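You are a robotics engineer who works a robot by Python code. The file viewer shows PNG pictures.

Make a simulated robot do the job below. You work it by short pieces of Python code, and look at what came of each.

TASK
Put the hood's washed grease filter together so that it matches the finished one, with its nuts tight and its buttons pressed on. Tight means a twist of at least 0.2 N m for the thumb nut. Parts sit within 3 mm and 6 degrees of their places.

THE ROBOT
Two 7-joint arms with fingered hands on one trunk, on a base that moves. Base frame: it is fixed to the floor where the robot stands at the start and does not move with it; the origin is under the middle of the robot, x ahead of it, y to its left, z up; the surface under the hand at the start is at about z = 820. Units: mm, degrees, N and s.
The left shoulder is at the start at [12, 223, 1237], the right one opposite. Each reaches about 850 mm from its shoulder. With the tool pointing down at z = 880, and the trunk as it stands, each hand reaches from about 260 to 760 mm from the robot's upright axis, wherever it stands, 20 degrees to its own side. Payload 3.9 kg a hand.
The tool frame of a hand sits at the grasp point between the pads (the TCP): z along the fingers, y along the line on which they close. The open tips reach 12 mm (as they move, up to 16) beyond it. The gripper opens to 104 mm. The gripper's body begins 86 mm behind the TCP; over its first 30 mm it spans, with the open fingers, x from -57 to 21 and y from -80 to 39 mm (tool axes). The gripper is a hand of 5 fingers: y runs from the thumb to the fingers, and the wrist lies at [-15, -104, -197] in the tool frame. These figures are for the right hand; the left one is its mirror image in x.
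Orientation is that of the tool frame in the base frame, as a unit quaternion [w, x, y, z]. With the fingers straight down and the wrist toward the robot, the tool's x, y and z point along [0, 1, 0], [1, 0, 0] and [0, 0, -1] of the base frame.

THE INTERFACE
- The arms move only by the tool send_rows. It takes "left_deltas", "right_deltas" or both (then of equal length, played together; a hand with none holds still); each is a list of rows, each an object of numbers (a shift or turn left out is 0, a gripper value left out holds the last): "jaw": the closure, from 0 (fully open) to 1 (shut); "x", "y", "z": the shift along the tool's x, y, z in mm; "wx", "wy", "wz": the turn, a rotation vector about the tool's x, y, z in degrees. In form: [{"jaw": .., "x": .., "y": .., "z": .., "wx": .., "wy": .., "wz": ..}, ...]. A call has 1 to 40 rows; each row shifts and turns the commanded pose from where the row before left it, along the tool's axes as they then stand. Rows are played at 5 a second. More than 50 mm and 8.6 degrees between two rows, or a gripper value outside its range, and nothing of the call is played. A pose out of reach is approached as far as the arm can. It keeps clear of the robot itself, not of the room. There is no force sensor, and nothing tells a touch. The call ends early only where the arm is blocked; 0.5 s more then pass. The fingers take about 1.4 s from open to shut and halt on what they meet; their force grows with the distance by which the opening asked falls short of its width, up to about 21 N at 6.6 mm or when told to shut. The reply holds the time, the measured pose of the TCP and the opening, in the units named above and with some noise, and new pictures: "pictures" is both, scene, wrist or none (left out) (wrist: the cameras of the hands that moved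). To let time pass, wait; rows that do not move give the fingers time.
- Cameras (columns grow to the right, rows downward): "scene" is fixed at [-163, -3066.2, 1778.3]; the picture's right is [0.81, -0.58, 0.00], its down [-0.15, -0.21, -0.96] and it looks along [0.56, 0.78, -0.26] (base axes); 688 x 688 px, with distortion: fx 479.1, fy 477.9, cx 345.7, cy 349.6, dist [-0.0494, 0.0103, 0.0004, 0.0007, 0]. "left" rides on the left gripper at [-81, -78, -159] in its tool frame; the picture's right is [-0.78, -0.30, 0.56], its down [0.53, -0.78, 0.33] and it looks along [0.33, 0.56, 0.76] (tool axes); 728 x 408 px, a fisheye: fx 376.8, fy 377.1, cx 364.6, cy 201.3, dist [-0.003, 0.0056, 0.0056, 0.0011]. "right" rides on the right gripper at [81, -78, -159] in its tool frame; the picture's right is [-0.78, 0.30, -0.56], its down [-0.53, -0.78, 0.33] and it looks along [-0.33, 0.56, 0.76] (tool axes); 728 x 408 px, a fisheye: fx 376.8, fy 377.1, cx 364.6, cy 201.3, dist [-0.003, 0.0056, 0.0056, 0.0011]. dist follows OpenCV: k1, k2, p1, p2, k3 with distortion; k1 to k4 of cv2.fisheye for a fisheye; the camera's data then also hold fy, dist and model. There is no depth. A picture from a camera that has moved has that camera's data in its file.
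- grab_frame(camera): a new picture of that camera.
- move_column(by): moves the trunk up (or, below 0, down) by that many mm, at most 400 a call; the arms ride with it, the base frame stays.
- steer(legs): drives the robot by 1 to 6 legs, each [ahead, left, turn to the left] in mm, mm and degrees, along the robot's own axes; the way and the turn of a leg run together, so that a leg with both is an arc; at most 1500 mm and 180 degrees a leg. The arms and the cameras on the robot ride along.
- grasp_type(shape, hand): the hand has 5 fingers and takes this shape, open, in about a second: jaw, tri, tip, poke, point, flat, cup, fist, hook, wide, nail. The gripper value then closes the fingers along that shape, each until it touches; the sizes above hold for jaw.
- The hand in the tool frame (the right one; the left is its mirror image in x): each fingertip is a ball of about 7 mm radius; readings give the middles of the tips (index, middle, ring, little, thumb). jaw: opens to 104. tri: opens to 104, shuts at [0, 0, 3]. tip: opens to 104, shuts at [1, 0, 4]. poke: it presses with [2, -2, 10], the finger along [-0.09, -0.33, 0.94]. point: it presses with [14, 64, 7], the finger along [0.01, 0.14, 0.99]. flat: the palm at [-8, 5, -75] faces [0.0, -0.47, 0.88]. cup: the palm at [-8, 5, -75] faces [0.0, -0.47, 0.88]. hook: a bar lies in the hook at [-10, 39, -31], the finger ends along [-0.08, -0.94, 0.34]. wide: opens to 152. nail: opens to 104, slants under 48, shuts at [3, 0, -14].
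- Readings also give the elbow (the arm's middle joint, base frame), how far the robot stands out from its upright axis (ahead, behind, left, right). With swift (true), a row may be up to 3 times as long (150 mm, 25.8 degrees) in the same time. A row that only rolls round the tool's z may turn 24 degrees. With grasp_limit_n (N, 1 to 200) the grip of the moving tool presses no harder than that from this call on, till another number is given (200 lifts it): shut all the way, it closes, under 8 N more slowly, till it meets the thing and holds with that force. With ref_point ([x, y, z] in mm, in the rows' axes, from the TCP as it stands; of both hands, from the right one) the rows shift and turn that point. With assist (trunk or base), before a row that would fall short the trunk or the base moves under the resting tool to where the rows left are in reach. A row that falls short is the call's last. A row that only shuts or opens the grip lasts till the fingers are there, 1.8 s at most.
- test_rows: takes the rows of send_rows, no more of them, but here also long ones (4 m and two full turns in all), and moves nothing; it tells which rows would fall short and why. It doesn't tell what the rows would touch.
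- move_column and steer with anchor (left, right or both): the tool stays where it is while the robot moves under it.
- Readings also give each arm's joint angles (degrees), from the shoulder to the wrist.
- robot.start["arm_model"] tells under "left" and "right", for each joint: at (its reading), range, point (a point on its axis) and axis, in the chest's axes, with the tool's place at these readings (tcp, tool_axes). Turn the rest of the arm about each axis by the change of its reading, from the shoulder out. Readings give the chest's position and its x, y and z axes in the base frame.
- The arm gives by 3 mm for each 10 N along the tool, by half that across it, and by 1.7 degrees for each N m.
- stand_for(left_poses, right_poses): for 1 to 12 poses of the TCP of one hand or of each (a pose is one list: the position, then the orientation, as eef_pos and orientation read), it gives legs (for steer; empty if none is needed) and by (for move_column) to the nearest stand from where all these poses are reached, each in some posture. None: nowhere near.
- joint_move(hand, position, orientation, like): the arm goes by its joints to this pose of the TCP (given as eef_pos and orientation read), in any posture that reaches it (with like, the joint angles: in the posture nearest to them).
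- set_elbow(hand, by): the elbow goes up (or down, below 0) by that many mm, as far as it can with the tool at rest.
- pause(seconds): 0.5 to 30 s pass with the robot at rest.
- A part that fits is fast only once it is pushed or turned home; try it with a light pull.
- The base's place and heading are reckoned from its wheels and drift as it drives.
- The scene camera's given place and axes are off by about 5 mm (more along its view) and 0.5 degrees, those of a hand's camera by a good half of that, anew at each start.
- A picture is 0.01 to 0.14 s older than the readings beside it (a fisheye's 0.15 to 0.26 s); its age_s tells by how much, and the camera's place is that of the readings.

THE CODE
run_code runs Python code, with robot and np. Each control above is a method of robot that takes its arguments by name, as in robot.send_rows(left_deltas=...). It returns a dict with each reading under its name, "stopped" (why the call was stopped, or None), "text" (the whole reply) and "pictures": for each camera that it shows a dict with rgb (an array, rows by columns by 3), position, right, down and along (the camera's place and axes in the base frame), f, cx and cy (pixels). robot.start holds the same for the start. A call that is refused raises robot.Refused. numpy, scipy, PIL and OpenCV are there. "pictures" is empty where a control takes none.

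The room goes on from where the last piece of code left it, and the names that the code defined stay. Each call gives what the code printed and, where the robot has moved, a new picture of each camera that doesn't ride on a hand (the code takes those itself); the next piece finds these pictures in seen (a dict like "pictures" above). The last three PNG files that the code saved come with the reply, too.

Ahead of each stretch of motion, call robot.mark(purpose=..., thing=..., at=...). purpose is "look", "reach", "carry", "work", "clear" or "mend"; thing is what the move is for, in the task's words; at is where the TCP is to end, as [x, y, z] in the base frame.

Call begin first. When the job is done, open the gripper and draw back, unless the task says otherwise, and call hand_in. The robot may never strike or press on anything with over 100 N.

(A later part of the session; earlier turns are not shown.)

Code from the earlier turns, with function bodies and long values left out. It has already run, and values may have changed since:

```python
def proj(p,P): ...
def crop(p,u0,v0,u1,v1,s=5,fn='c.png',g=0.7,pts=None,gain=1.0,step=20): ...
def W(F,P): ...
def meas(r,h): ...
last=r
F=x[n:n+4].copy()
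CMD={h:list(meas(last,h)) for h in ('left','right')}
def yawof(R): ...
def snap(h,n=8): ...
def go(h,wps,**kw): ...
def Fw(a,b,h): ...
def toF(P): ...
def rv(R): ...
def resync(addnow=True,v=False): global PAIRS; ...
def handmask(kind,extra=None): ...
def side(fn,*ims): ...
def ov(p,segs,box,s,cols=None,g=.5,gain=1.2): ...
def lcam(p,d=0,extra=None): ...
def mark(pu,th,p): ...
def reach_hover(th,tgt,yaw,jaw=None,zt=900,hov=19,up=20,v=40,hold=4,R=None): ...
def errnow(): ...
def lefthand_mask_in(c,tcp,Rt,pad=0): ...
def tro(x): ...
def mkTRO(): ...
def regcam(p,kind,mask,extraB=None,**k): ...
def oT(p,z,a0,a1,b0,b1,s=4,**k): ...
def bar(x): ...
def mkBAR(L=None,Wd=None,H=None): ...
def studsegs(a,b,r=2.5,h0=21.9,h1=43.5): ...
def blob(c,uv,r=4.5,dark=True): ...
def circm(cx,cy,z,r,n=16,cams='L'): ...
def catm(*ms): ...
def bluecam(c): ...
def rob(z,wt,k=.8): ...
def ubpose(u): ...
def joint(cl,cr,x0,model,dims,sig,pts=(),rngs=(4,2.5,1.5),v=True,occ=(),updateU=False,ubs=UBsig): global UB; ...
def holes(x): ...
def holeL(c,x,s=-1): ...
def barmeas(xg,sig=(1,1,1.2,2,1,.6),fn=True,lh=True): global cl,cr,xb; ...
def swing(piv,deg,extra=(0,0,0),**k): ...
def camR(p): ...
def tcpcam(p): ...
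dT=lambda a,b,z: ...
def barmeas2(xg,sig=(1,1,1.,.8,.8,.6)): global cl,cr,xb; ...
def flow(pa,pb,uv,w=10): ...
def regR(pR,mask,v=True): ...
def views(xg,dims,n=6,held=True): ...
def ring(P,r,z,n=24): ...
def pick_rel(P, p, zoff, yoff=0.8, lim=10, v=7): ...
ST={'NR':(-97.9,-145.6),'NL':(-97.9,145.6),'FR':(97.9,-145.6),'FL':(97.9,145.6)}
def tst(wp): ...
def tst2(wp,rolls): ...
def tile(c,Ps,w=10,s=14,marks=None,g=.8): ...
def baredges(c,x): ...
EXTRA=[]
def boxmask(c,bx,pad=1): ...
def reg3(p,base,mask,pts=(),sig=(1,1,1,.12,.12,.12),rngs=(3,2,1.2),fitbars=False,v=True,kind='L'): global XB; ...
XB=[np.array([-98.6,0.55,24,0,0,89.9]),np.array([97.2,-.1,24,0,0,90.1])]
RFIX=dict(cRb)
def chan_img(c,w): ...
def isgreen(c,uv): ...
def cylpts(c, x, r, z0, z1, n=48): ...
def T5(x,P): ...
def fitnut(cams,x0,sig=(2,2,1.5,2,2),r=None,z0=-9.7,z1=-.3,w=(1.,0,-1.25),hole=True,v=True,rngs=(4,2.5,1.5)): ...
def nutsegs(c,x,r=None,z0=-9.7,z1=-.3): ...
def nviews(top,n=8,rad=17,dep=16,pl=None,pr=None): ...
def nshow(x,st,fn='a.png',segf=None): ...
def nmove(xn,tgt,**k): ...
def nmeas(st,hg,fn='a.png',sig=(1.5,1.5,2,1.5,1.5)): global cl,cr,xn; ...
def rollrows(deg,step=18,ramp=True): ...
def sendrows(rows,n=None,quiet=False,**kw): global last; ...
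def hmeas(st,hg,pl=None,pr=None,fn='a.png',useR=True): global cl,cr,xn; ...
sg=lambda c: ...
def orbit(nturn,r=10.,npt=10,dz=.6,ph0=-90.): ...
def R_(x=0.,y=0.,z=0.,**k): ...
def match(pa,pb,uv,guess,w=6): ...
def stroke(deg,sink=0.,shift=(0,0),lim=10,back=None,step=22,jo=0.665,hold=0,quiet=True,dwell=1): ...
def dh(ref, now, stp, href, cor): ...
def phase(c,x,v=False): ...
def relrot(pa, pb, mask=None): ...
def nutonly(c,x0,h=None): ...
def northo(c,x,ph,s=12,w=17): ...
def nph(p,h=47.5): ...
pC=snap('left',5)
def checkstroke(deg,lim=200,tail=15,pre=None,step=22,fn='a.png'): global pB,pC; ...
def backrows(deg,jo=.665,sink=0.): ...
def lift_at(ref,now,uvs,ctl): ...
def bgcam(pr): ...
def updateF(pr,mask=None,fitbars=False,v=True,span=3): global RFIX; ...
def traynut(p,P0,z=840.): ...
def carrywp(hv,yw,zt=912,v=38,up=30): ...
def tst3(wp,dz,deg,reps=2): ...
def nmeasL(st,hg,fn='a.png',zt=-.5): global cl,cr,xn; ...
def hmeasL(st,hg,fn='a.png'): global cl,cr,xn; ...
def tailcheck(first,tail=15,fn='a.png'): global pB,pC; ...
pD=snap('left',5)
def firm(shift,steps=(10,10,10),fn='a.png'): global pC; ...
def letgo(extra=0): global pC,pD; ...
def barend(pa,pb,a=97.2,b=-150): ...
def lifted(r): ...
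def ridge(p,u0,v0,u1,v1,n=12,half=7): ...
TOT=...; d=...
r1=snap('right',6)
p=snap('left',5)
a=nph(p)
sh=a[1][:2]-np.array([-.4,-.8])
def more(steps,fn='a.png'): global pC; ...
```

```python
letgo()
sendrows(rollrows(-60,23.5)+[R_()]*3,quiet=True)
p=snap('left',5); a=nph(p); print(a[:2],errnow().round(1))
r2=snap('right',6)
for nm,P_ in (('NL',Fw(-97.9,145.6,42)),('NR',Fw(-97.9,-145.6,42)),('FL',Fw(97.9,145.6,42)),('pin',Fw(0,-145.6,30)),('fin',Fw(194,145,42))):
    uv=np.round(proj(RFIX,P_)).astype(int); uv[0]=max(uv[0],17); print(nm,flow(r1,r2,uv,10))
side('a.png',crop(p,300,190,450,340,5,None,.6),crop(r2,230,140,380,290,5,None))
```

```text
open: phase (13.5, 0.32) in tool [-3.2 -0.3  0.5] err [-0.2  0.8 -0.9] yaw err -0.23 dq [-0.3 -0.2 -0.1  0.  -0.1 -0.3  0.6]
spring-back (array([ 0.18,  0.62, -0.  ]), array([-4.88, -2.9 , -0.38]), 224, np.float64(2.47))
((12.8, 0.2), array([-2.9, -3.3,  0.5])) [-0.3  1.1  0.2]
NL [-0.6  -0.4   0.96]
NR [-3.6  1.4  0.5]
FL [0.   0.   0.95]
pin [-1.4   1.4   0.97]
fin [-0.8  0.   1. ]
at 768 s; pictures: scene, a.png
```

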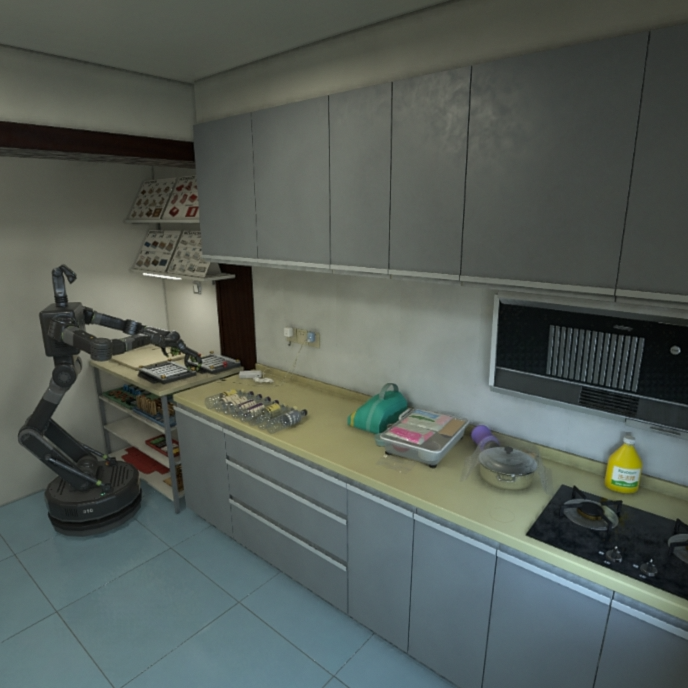

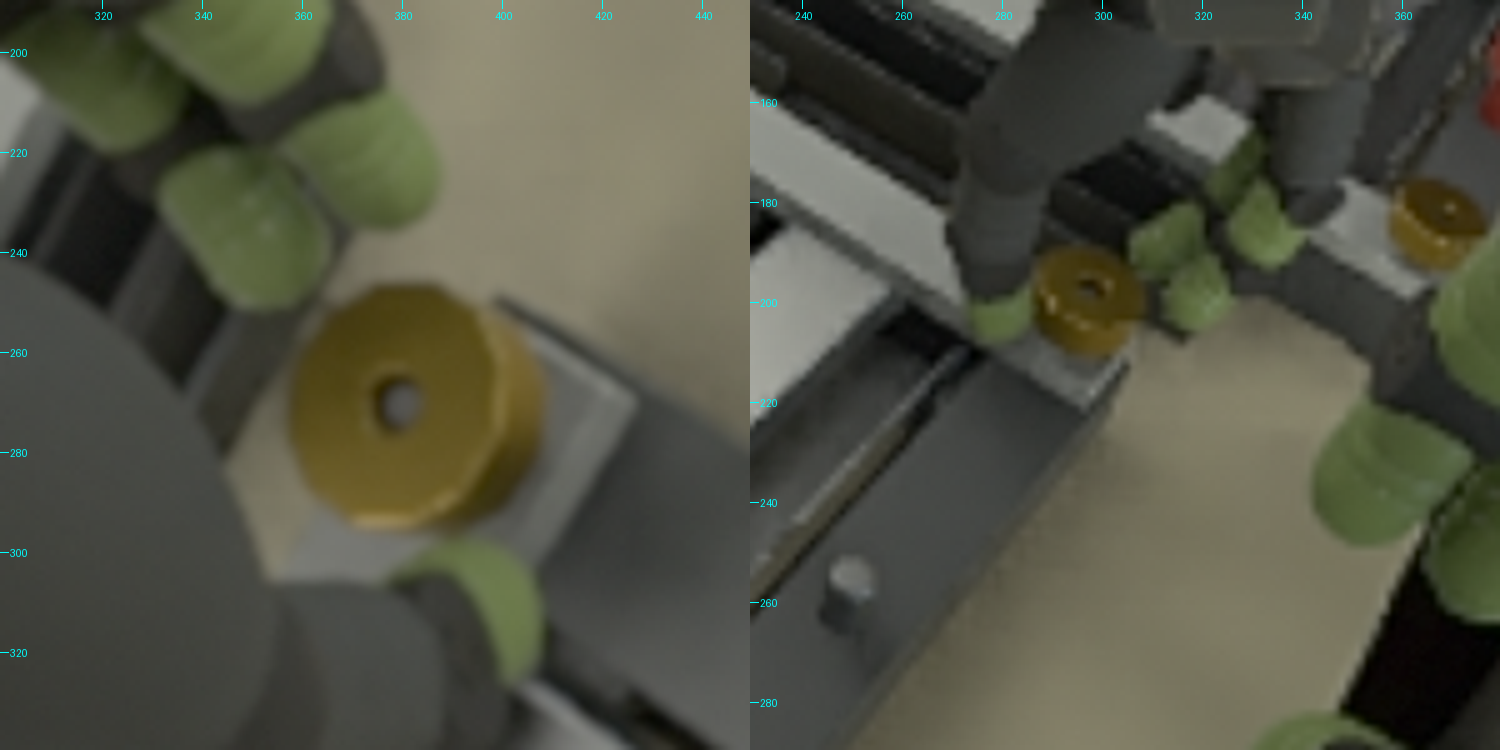

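```python
EXTRA.append([[84,-160,32],[112,-131,49]])
c=updateF(r2,mask=handmask('R')|lefthand_mask_in(RFIX,*meas(last,'left')),span=4)
a=nph(p); print(a[:2])
sh=a[1][:2]-np.array([0.,-.8]); print(sh)
ps=firm(tuple(np.clip(sh,-3.2,3.2)),steps=(14,10))
```

```text
cam [ 1.09  0.16  0.2  -0.18  0.    0.08] 5 dF [ 1.78 -0.37 -0.89] F [ 612.96 -130.7   821.79   11.2 ]
reg3 R [ 0.23 -0.08 -0.14 -0.    0.    0.02] (568, np.float64(0.17), [])
((13.7, 0.2), array([-2.9, -3.3,  0.5]))
[-2.9 -2.5]
turn 0.0 phase (14.1, 0.16) in tool [-0.1 -0.4  0.5] tips [[-8.3, 15.5], [8.4, 15.7], [0.0, -18.2]] gap 17.9 err [-1.5  1.5  0.2] yaw err -0.51
turn 14.0 phase (14.1, 0.12) in tool [-1.3 -0.7  0.5] tips [[-8.1, 16.0], [9.9, 13.2], [-2.9, -17.8]] gap 17.3 err [ 1.4  1.8 -0.9] yaw err 0.06
turn 24.0 phase (15.1, 0.1) in tool [ 0.4 -1.   0.5] tips [[-8.2, 14.1], [9.9, 13.2], [-4.5, -18.2]] gap 16.8 err [-0.6 -1.  -0.5] yaw err -0.09
at 771 s; pictures: scene, a.png
```

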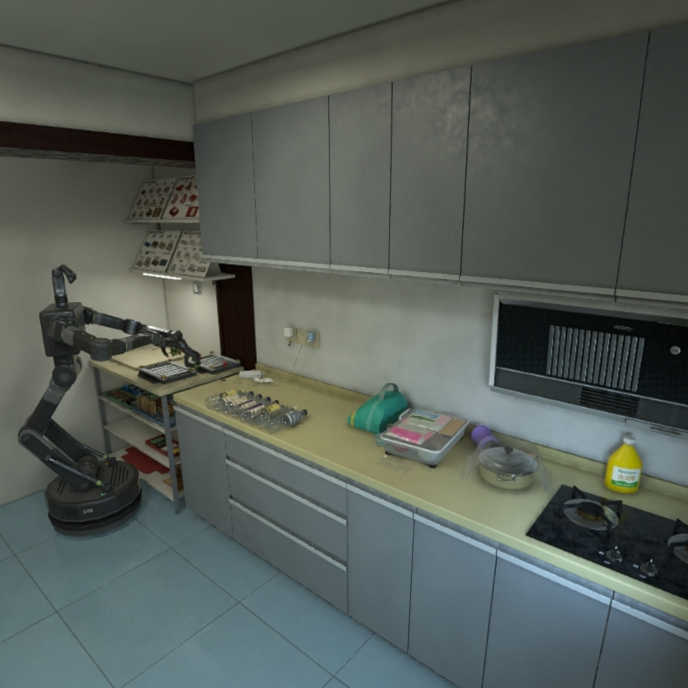

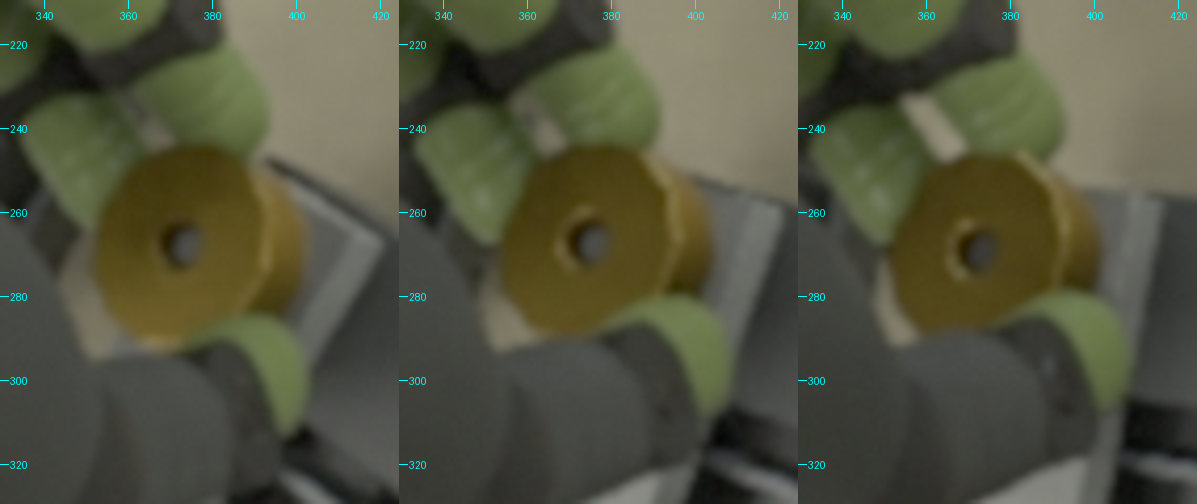

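```python
letgo(extra=8)
side('a.png',crop(pC,300,190,450,340,5,None,.6),crop(pD,300,190,450,340,5,None,.6))
```

```text
phase (14.4, 0.19) in tool [-0.3 -0.9  0.5] tips [[-8.7, 14.5], [9.1, 13.5], [3.2, -17.6]] err [-0.2  0.6 -0.2] yaw err 0.08
open: phase (14.8, 0.16) in tool [-0.4 -1.1  0.5] err [-0.2  0.6 -0.1] yaw err -0.28 dq [ 0.   0.   0.1 -0.1  0.4 -0.1 -0.7]
spring-back (array([ 0.02,  0.04, -0.4 ]), array([ 0.24,  0.65, -0.04]), 239, np.float64(1.18))
at 774 s; pictures: scene, a.png
```

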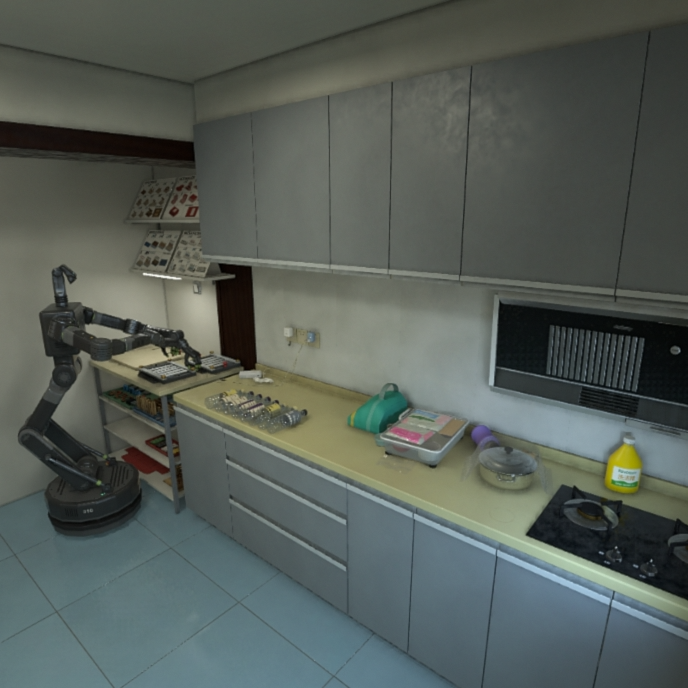

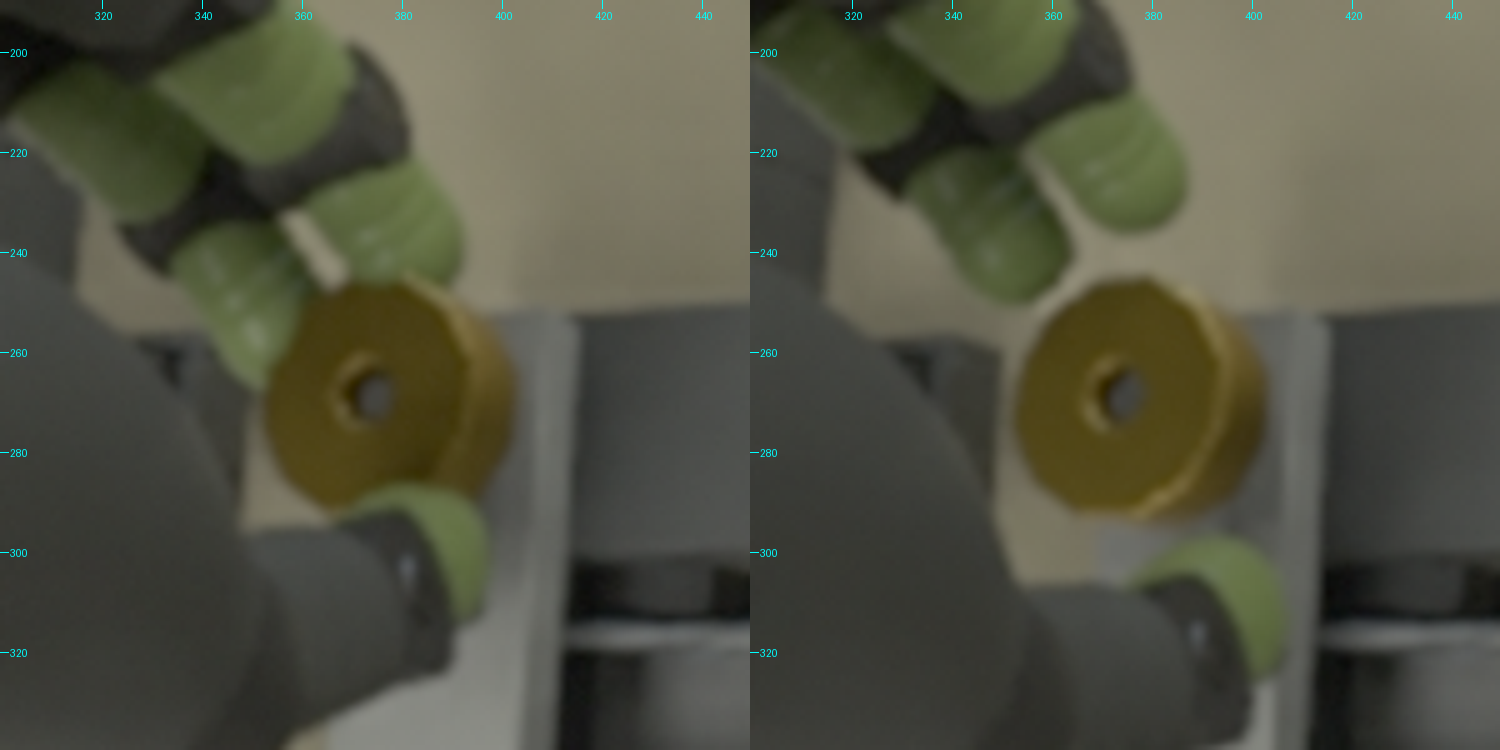

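```python
st=ST['NR']; mark('clear','thumb nut',CMD['left'][0]+[0,0,22])
r=reach_hover('thumb nut',Fw(*st,47.8),-25,zt=895,hov=18,up=20,hold=4); resync()
p=snap('left',6); c=lcam(p); x=fitnut([c],np.r_[st,46.8,0,0],sig=(4,4,.01,.01,.01),rngs=(9,5,2.5,1.5),hole=False); t_,Rt_=tcpcam(p); P=W(F,x[:3])
print('in tool',(Rt_.T@(P-t_)).round(1),phase(c,x)); ov(c,nutsegs(c,x),(320,200,460,340),5,g=.7,gain=1).save('a.png')
```

```text
t 776.9 left pos [ 544.5 -291.5  887.6] yaw -25.32 err [-0.7  1.   0. ] [-0.1  -0.06 -0.32] gap 35.9 stop None
   tips [[-8.8, 24.3, 3.6], [8.9, 23.7, 3.8], [-0.2, -25.9, 2.4]] q [58.8, 15.2, -79.2, 95.7, 25.4, -80.0, 69.1] elb [453.7, 71.4, 1074.6]
nut [-103.27 -144.59   46.8    -0.     -0.  ] sd [0.11 0.12 0.01 0.01 0.01] [('L', 45, -0.15, 0.17)] []
in tool [-4.5 -3.2 18.4] (0.7, 0.21)
at 777 s; pictures: scene, a.png
```

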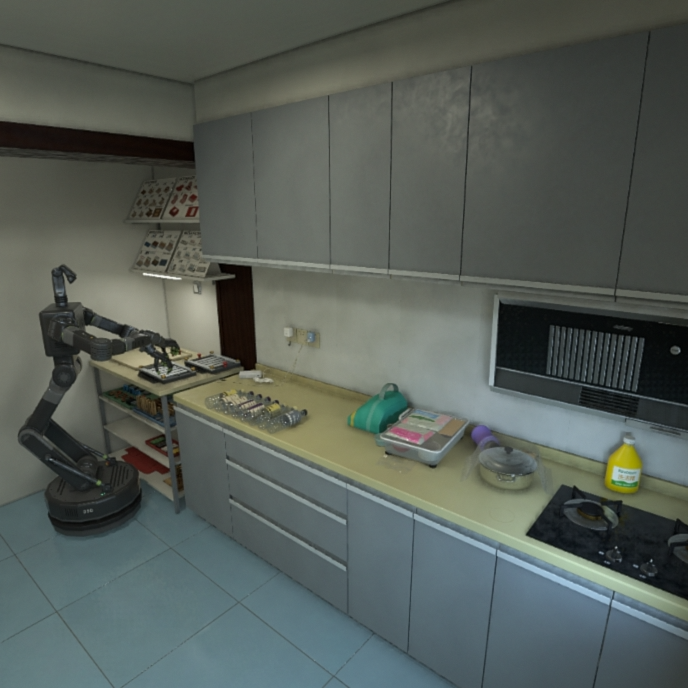

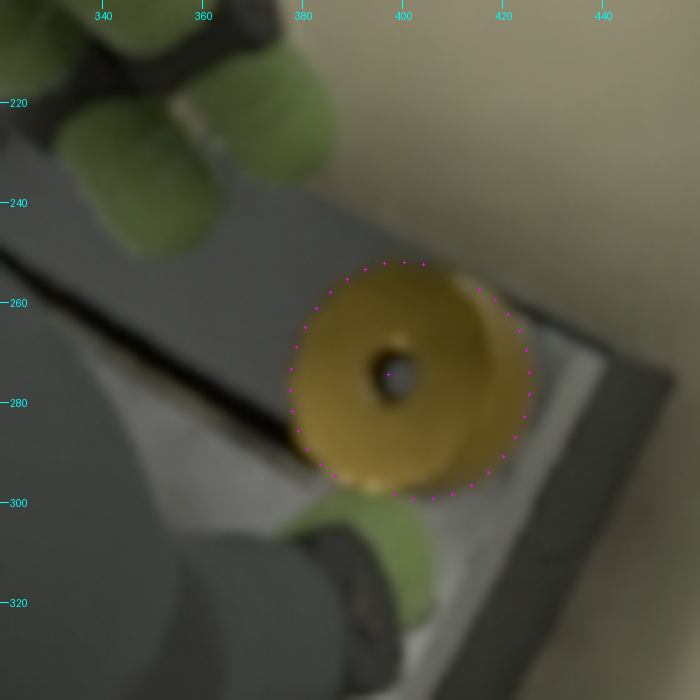

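```python
r3=snap('right',8); Fold=F.copy()
c=updateF(r3,mask=handmask('R')|lefthand_mask_in(RFIX,*meas(last,'left')),span=4)
c=updateF(r3,mask=handmask('R')|lefthand_mask_in(RFIX,*meas(last,'left')),span=3)
print(toF(P).round(1),toF(meas(last,'left')[0]).round(1),toF(t_).round(1))
sg=[s for k in ST for s in nutsegs(c,np.r_[ST[k],47,0,0])]+bar(XB[0])[:1]+bar(XB[1])[:1]+studsegs(0,145.6,4.2,21.9,35.7)+studsegs(0,-145.6,4.2,21.9,35.7)
ov(c,sg,(0,60,380,400),3.2,g=.7,gain=1).save('a.png')
```

```text
cam [ 1.09  0.98 -0.04 -0.   -0.02  0.11] 12 dF [1.1  0.3  0.13] F [ 613.97 -130.19  821.79   11.33]
reg3 R [-0.07  0.06  0.09 -0.01 -0.    0.  ] (135, np.float64(0.31), [])
cam [ 1.09  0.98 -0.04 -0.   -0.02  0.11] 12 dF [-0.    0.01  0.02] F [ 613.97 -130.18  821.79   11.34]
reg3 R [-0.09  0.06  0.1  -0.01 -0.    0.  ] (142, np.float64(0.29), [])
[-104.7 -144.6   46.8] [ -99.8 -144.5   65.8] [ -99.5 -142.9   65.2]
at 777 s; pictures: a.png
```

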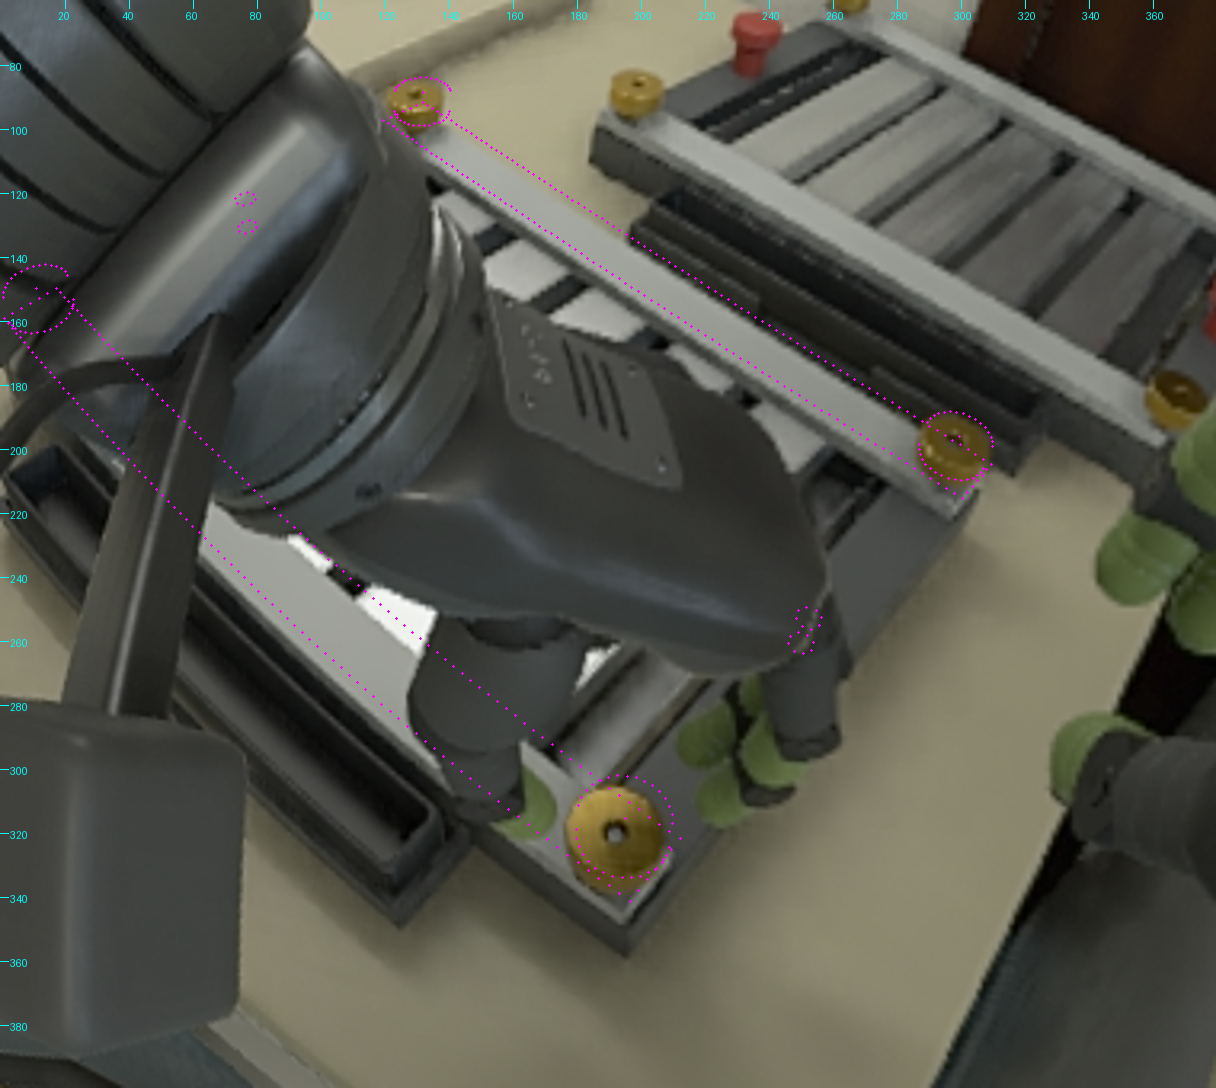

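```python
d=P-Rt_@np.array([-.1,-.8,.8])-t_; p0=CMD['left'][0].copy()
go('left',[dict(p=p0+np.r_[d[:2],-2.5],v=5),dict(p=p0+d,v=7)],blend=.4,hold=3)
p=snap('left',5); a=nph(p); print(a[:2])
crop(p,300,190,450,340,5,'a.png',.6)
```

```text
t 778.6 left pos [ 539.6 -294.   870.3] yaw -25.32 err [-1.4  1.5  0.3] [-0.1  -0.06 -0.31] gap 35.9 stop None
   tips [[-8.8, 24.3, 3.6], [8.9, 23.7, 3.8], [-0.2, -25.9, 2.4]] q [57.1, 14.5, -80.2, 94.3, 23.4, -78.6, 69.8] elb [446.3, 66.7, 1061.2]
((0.1, 0.21), array([-0.4, -0.3,  0.5]))
at 779 s; pictures: scene, a.png
```

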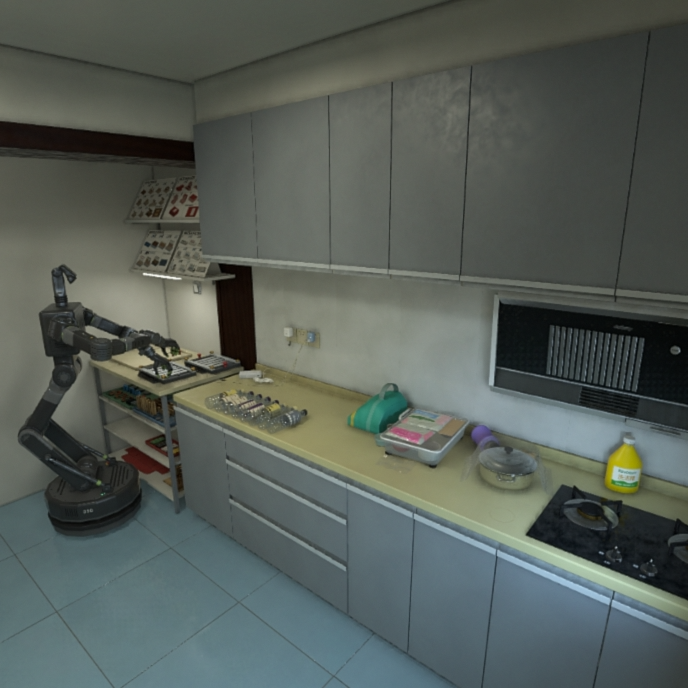

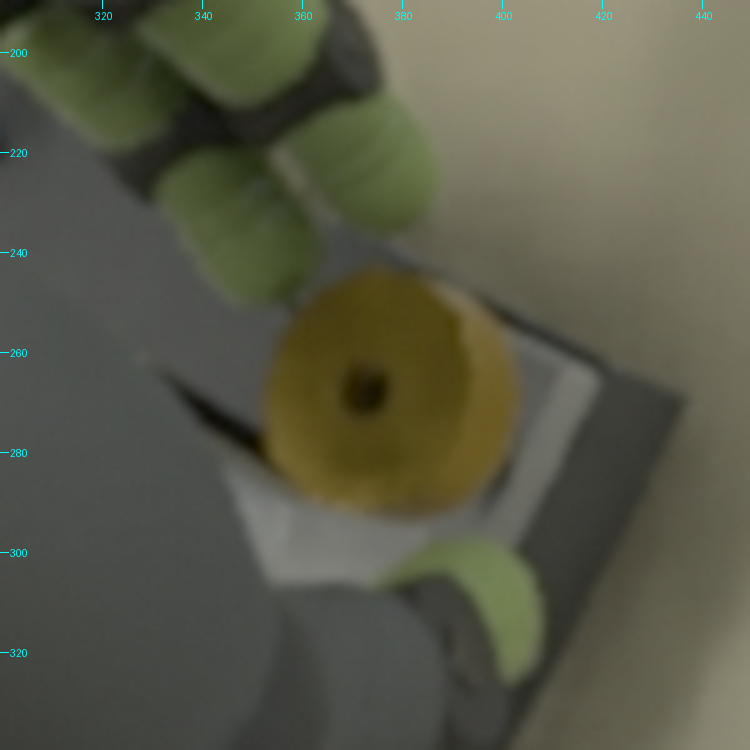

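```python
mark('work','thumb nut',CMD['left'][0])
NT_=np.array([-.2,-.7,0.])
d=checkstroke(30,lim=10,pre=[R_(-.2,.3,.7)])
while d>10 and yawof(CMD['left'][1])>-115:
    d=tailcheck(20)
```

```text
t 782.1 yaw -55.2 cmd -55.0 phase (28.3, 0.18) (15.8, 0.17) nut turned 12.5 of 15 in tool [-1.  -0.8  0.5] [-0.1 -1.   0.5] tips x [-8.3  9.6 -3.2] [-8.3  9.2 -1. ] gap 20.0 err [-2.   1.8  0.4]
t 784.3 yaw -90.1 cmd -90.0 phase (26.4, 0.2) (16.0, 0.16) nut turned 10.4 of 15 in tool [-0.1 -0.9  0.5] [ 1.2 -1.5  0.5] tips x [-8.8  9.2 -1. ] [-9.   9.2 -0.9] gap 19.3 err [-2.9  2.1  0.8]
t 786.5 yaw -125.3 cmd -125.0 phase (15.6, 0.17) (15.3, 0.17) nut turned 0.3 of 15 in tool [-0.1 -1.4  0.5] [ 0.8 -1.7  0.5] tips x [-9.   9.2 -0.9] [-9.   9.2 -1.6] gap 19.3 err [-0.9  2.9  0.4]
at 787 s; pictures: scene, a.png
```

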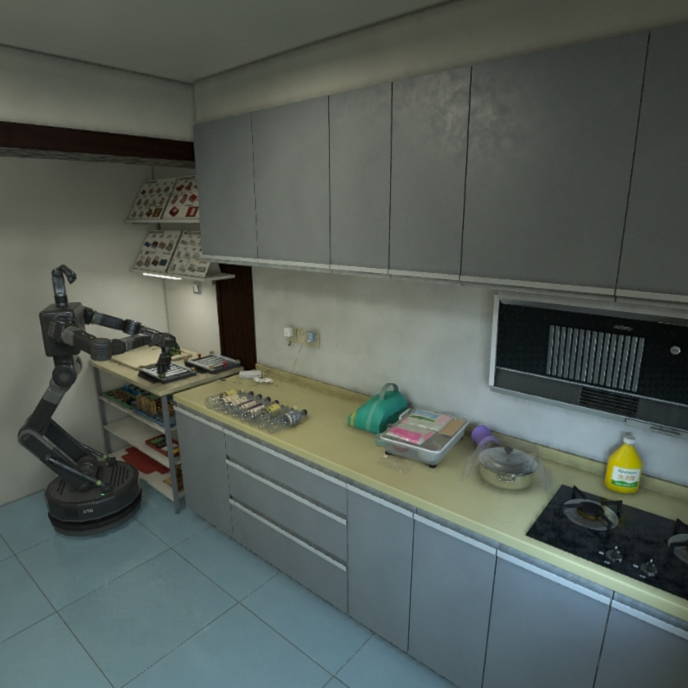

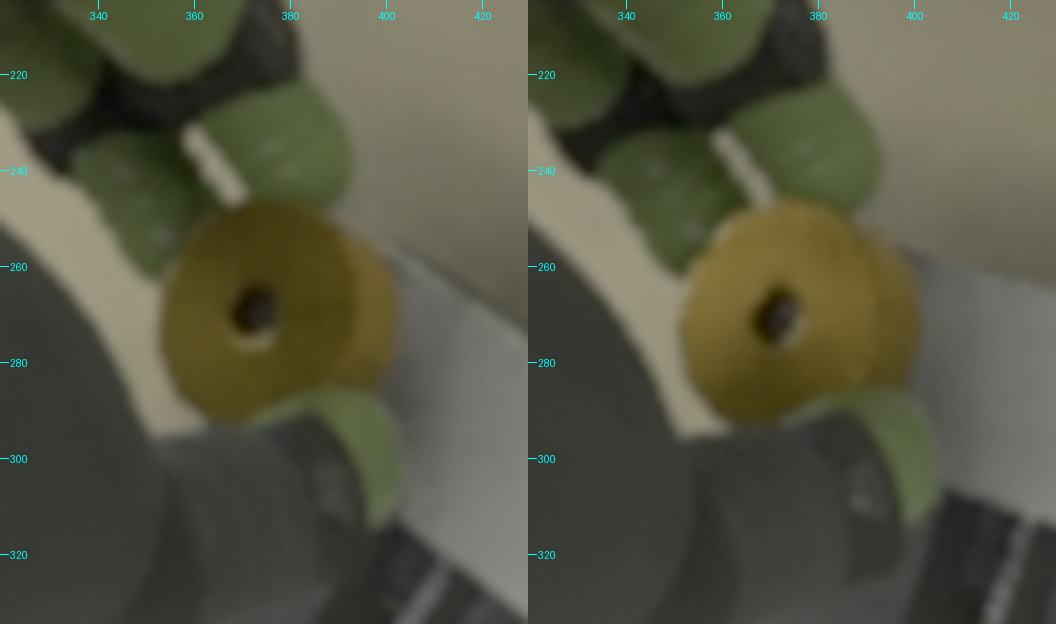

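```python
sendrows(backrows(70)+[R_()]*3,quiet=True)
p=snap('left',5); a=nph(p); print(a[:2])
sh=a[1][:2]-np.array([0.,-.8]); print(sh)
ps=firm(tuple(np.clip(sh,-2.5,2.5)),steps=(16,10,10))
```

```text
((15.7, 0.19), array([ 0.3, -1.9,  0.5]))
[ 0.3 -1.1]
turn 0.0 phase (17.5, 0.19) in tool [ 0.1 -0.6  0.5] tips [[-9.3, 15.2], [9.0, 15.4], [-0.7, -17.8]] gap 19.7 err [-1.2  1.2  0.6] yaw err -0.33
turn 16.0 phase (19.2, 0.21) in tool [ 0.3 -0.6  0.5] tips [[-8.9, 15.6], [8.4, 16.3], [-4.1, -17.6]] gap 19.7 err [-1.5  1.3  0.5] yaw err 0.12
turn 26.0 phase (11.5, 0.35) in tool [ 0.6 -1.   0.5] tips [[-9.4, 14.3], [9.1, 15.3], [-3.7, -18.5]] gap 18.9 err [-1.1  0.7  0.2] yaw err 0.07
turn 36.0 phase (7.4, 0.15) in tool [-0.4 -0.4  0.5] tips [[-9.2, 15.6], [9.1, 15.3], [0.8, -18.1]] gap 19.7 err [ 0.   1.6 -0.3] yaw err 0.32
at 794 s; pictures: scene, a.png
```

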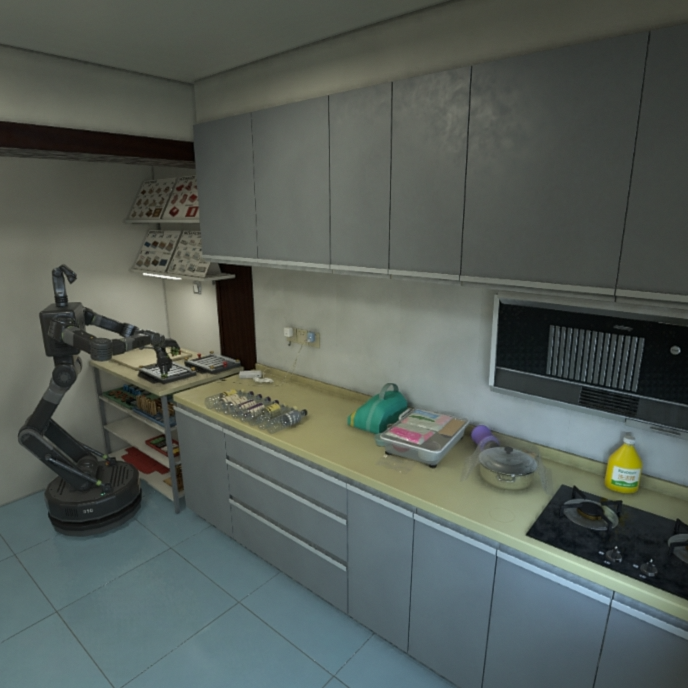

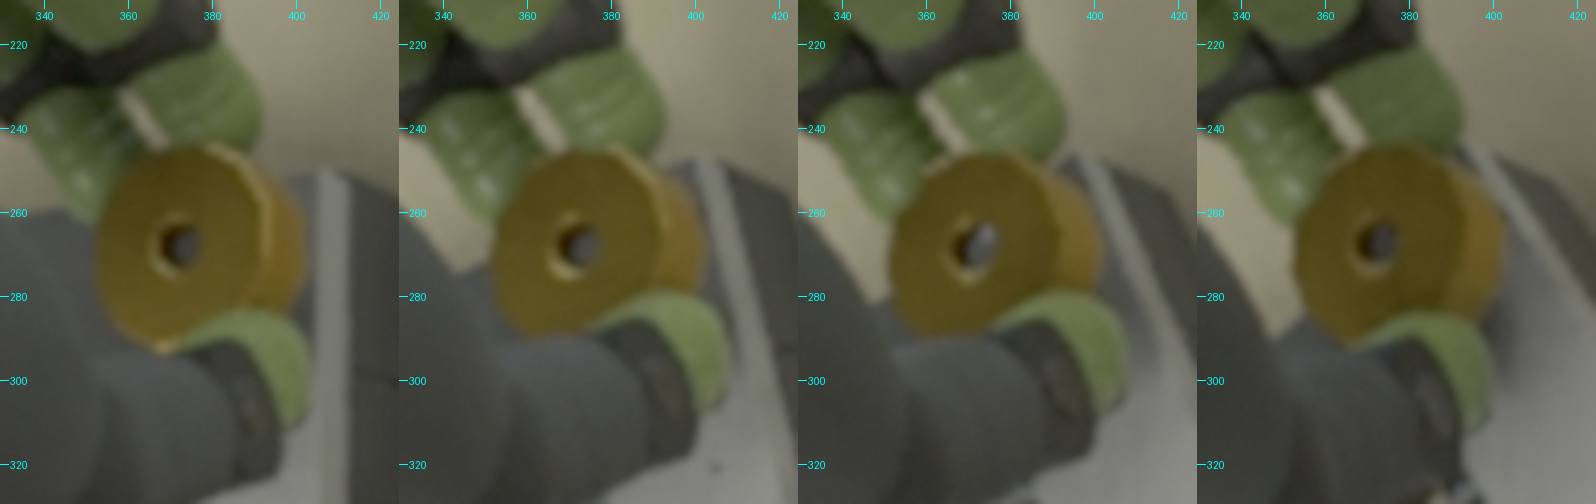

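```python
ps=more((8,8))
```

```text
yaw -99.0 phase (28.5, 0.13) in tool [-0.4 -0.5  0.5] tips [[-9.2, 15.6], [9.1, 15.3], [0.8, -18.1]] gap 19.7 err [ 0.1  1.5 -0.5] yaw err 0.18
yaw -107.0 phase (18.9, 0.16) in tool [-0.3 -0.6  0.5] tips [[-9.2, 15.6], [9.1, 15.3], [0.8, -18.1]] gap 19.4 err [ 0.1  1.6 -0.3] yaw err 0.22
at 796 s; pictures: scene, a.png
```

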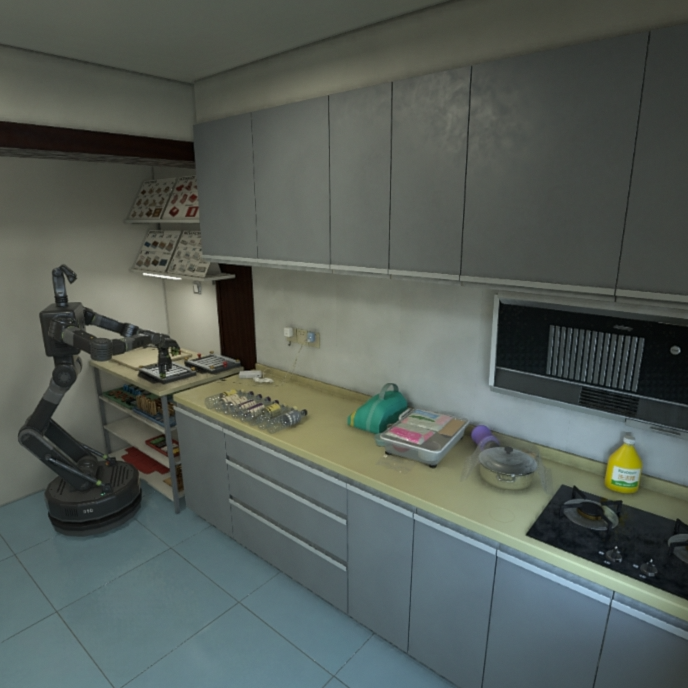

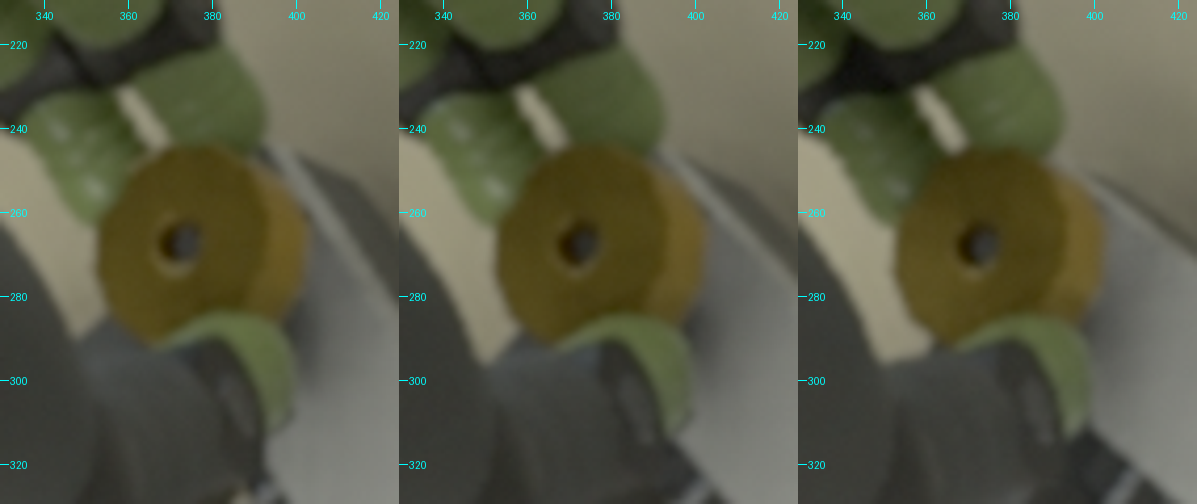

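```python
ph=nph(pC)[0][0]
for i in range(4):
    ps=more((9,),fn=None); q=nph(pC)[0][0]; d=(ph-q+8)%30-8; ph=q; print(' turned',round(d,1))
    if d<4: break
side('a.png',*[crop(p,330,210,425,330,4.2,None,.6) for p in ps])
```

```text
yaw -116.0 phase (14.8, 0.17) in tool [-0.8 -1.2  0.5] tips [[-8.9, 15.3], [9.1, 15.3], [0.6, -17.5]] gap 18.6 err [ 0.3  1.7 -0.6] yaw err 0.47
 turned 4.1
yaw -125.0 phase (6.0, 0.16) in tool [-1.1 -1.6  0.5] tips [[-8.9, 15.3], [9.1, 14.3], [-0.7, -19.1]] gap 18.6 err [ 0.4  1.3 -0.6] yaw err -0.01
 turned 8.8
yaw -134.0 phase (1.0, 0.2) in tool [-1.4 -1.5  0.5] tips [[-8.9, 15.3], [9.1, 14.3], [-1.3, -19.4]] gap 18.6 err [ 0.6 -0.3  0.1] yaw err 0.22
 turned 5.0
yaw -143.0 phase (22.9, 0.15) in tool [-1.5 -1.5  0.5] tips [[-8.9, 15.3], [9.1, 14.3], [-1.3, -19.4]] gap 18.6 err [ 0.6 -0.3  0.2] yaw err 0.55
 turned 8.1
at 800 s; pictures: scene, a.png
```

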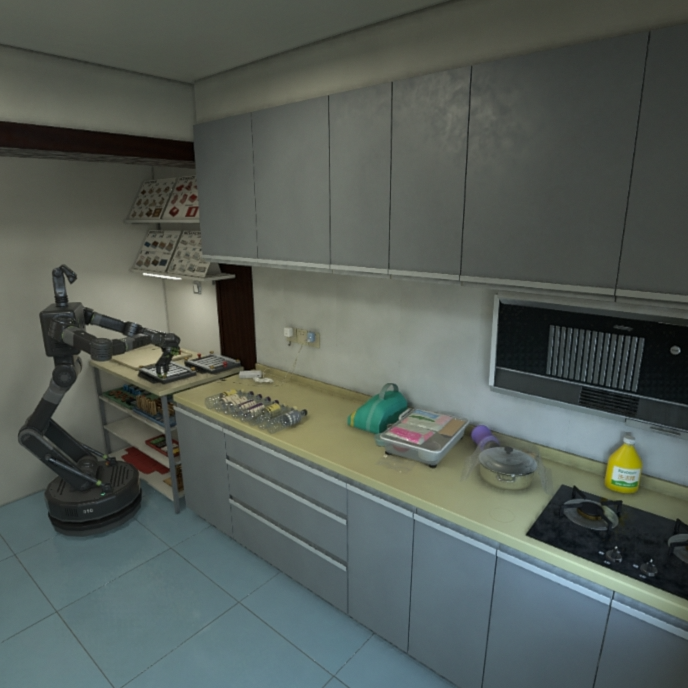

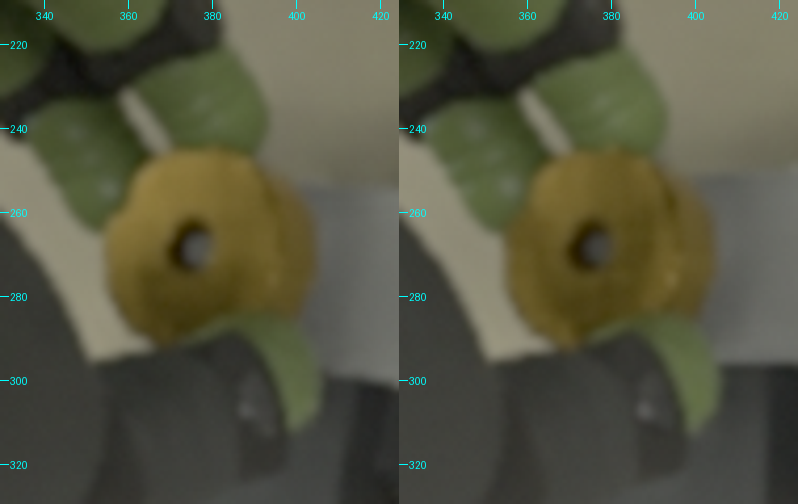

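```python
letgo()
side('a.png',crop(pC,300,190,450,340,5,None,.6),crop(pD,300,190,450,340,5,None,.6))
```

```text
open: phase (23.9, 0.17) in tool [ 0.4 -3.1  0.5] err [-1.8  2.   0. ] yaw err 0.03 dq [ 0.1 -0.2 -0.1 -0.3  0.  -0.6 -0.3]
spring-back (array([ 0.24,  0.11, -0.8 ]), array([-0.34,  0.04,  1.06]), 170, np.float64(0.27))
at 802 s; pictures: scene, a.png
```

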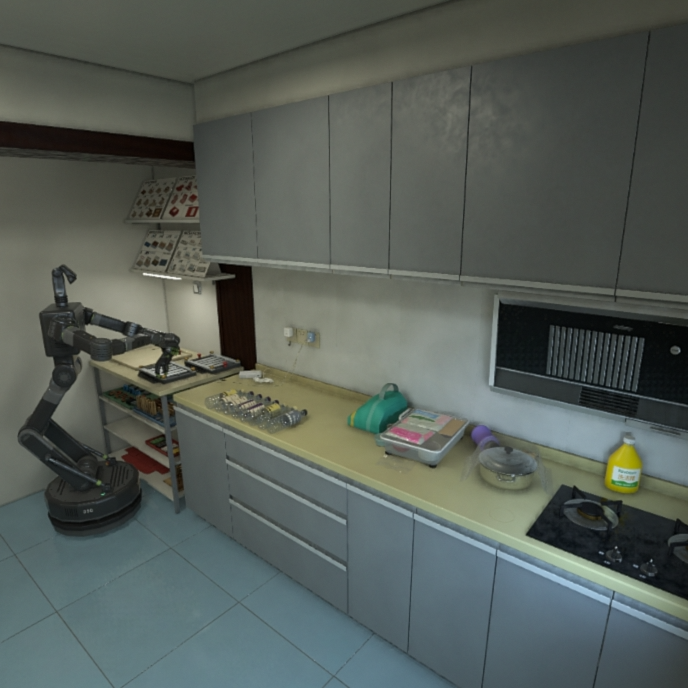

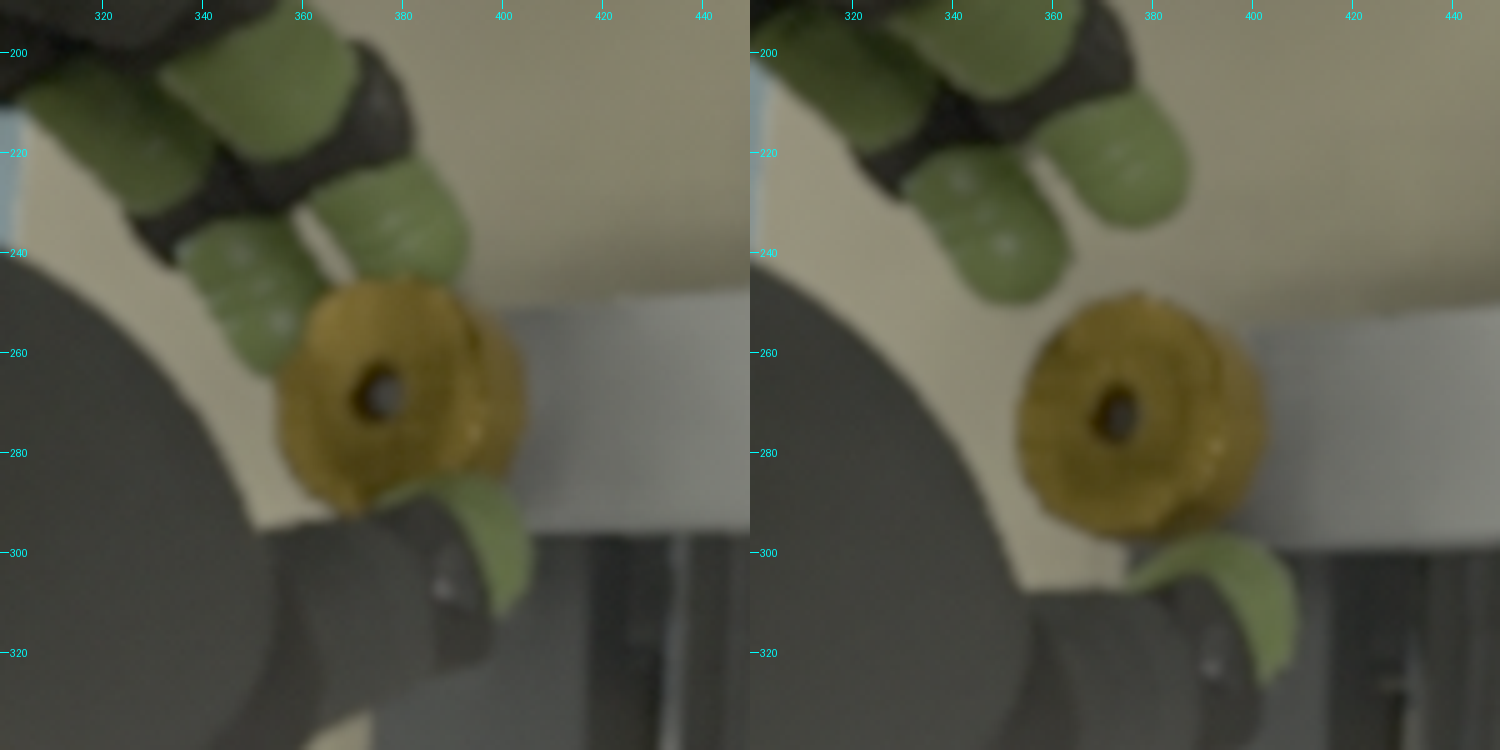

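```python
st=ST['FL']; mark('clear','thumb nut',CMD['left'][0]+[0,0,22])
r=reach_hover('thumb nut',Fw(*st,48),10,zt=897,hov=18,up=20,hold=4); resync()
p=snap('left',6); c=lcam(p); x=fitnut([c],np.r_[st,47.2,0,0],sig=(4,4,.01,.01,.01),rngs=(9,5,2.5,1.5),hole=False); t_,Rt_=tcpcam(p); P=W(F,x[:3])
print('in tool',(Rt_.T@(P-t_)).round(1),phase(c,x)); ov(c,nutsegs(c,x),(320,200,460,340),5,g=.7,gain=1).save('a.png')
r4=snap('right',8); crop(r4,0,60,380,400,2.6,'b.png')
```

```text
t 807.9 left pos [682.9  32.7 888.5] yaw 9.66 err [1.6 0.9 0.7] [-0.15 -0.18 -0.34] gap 37.6 stop None
   tips [[-9.0, 23.8, 4.4], [9.2, 23.8, 3.3], [0.0, -25.7, 1.9]] q [47.0, 51.5, -58.4, 99.7, 29.4, -76.1, 71.6] elb [396.3, 274.6, 1099.6]
nut [ 92.02 143.43  47.2   -0.     0.  ] sd [0.15 0.14 0.01 0.01 0.01] [('L', 41, 0.35, 0.35)] []
in tool [-2.1 -7.8 18.8] (20.6, 0.16)
at 808 s; pictures: scene, a.png, b.png
```

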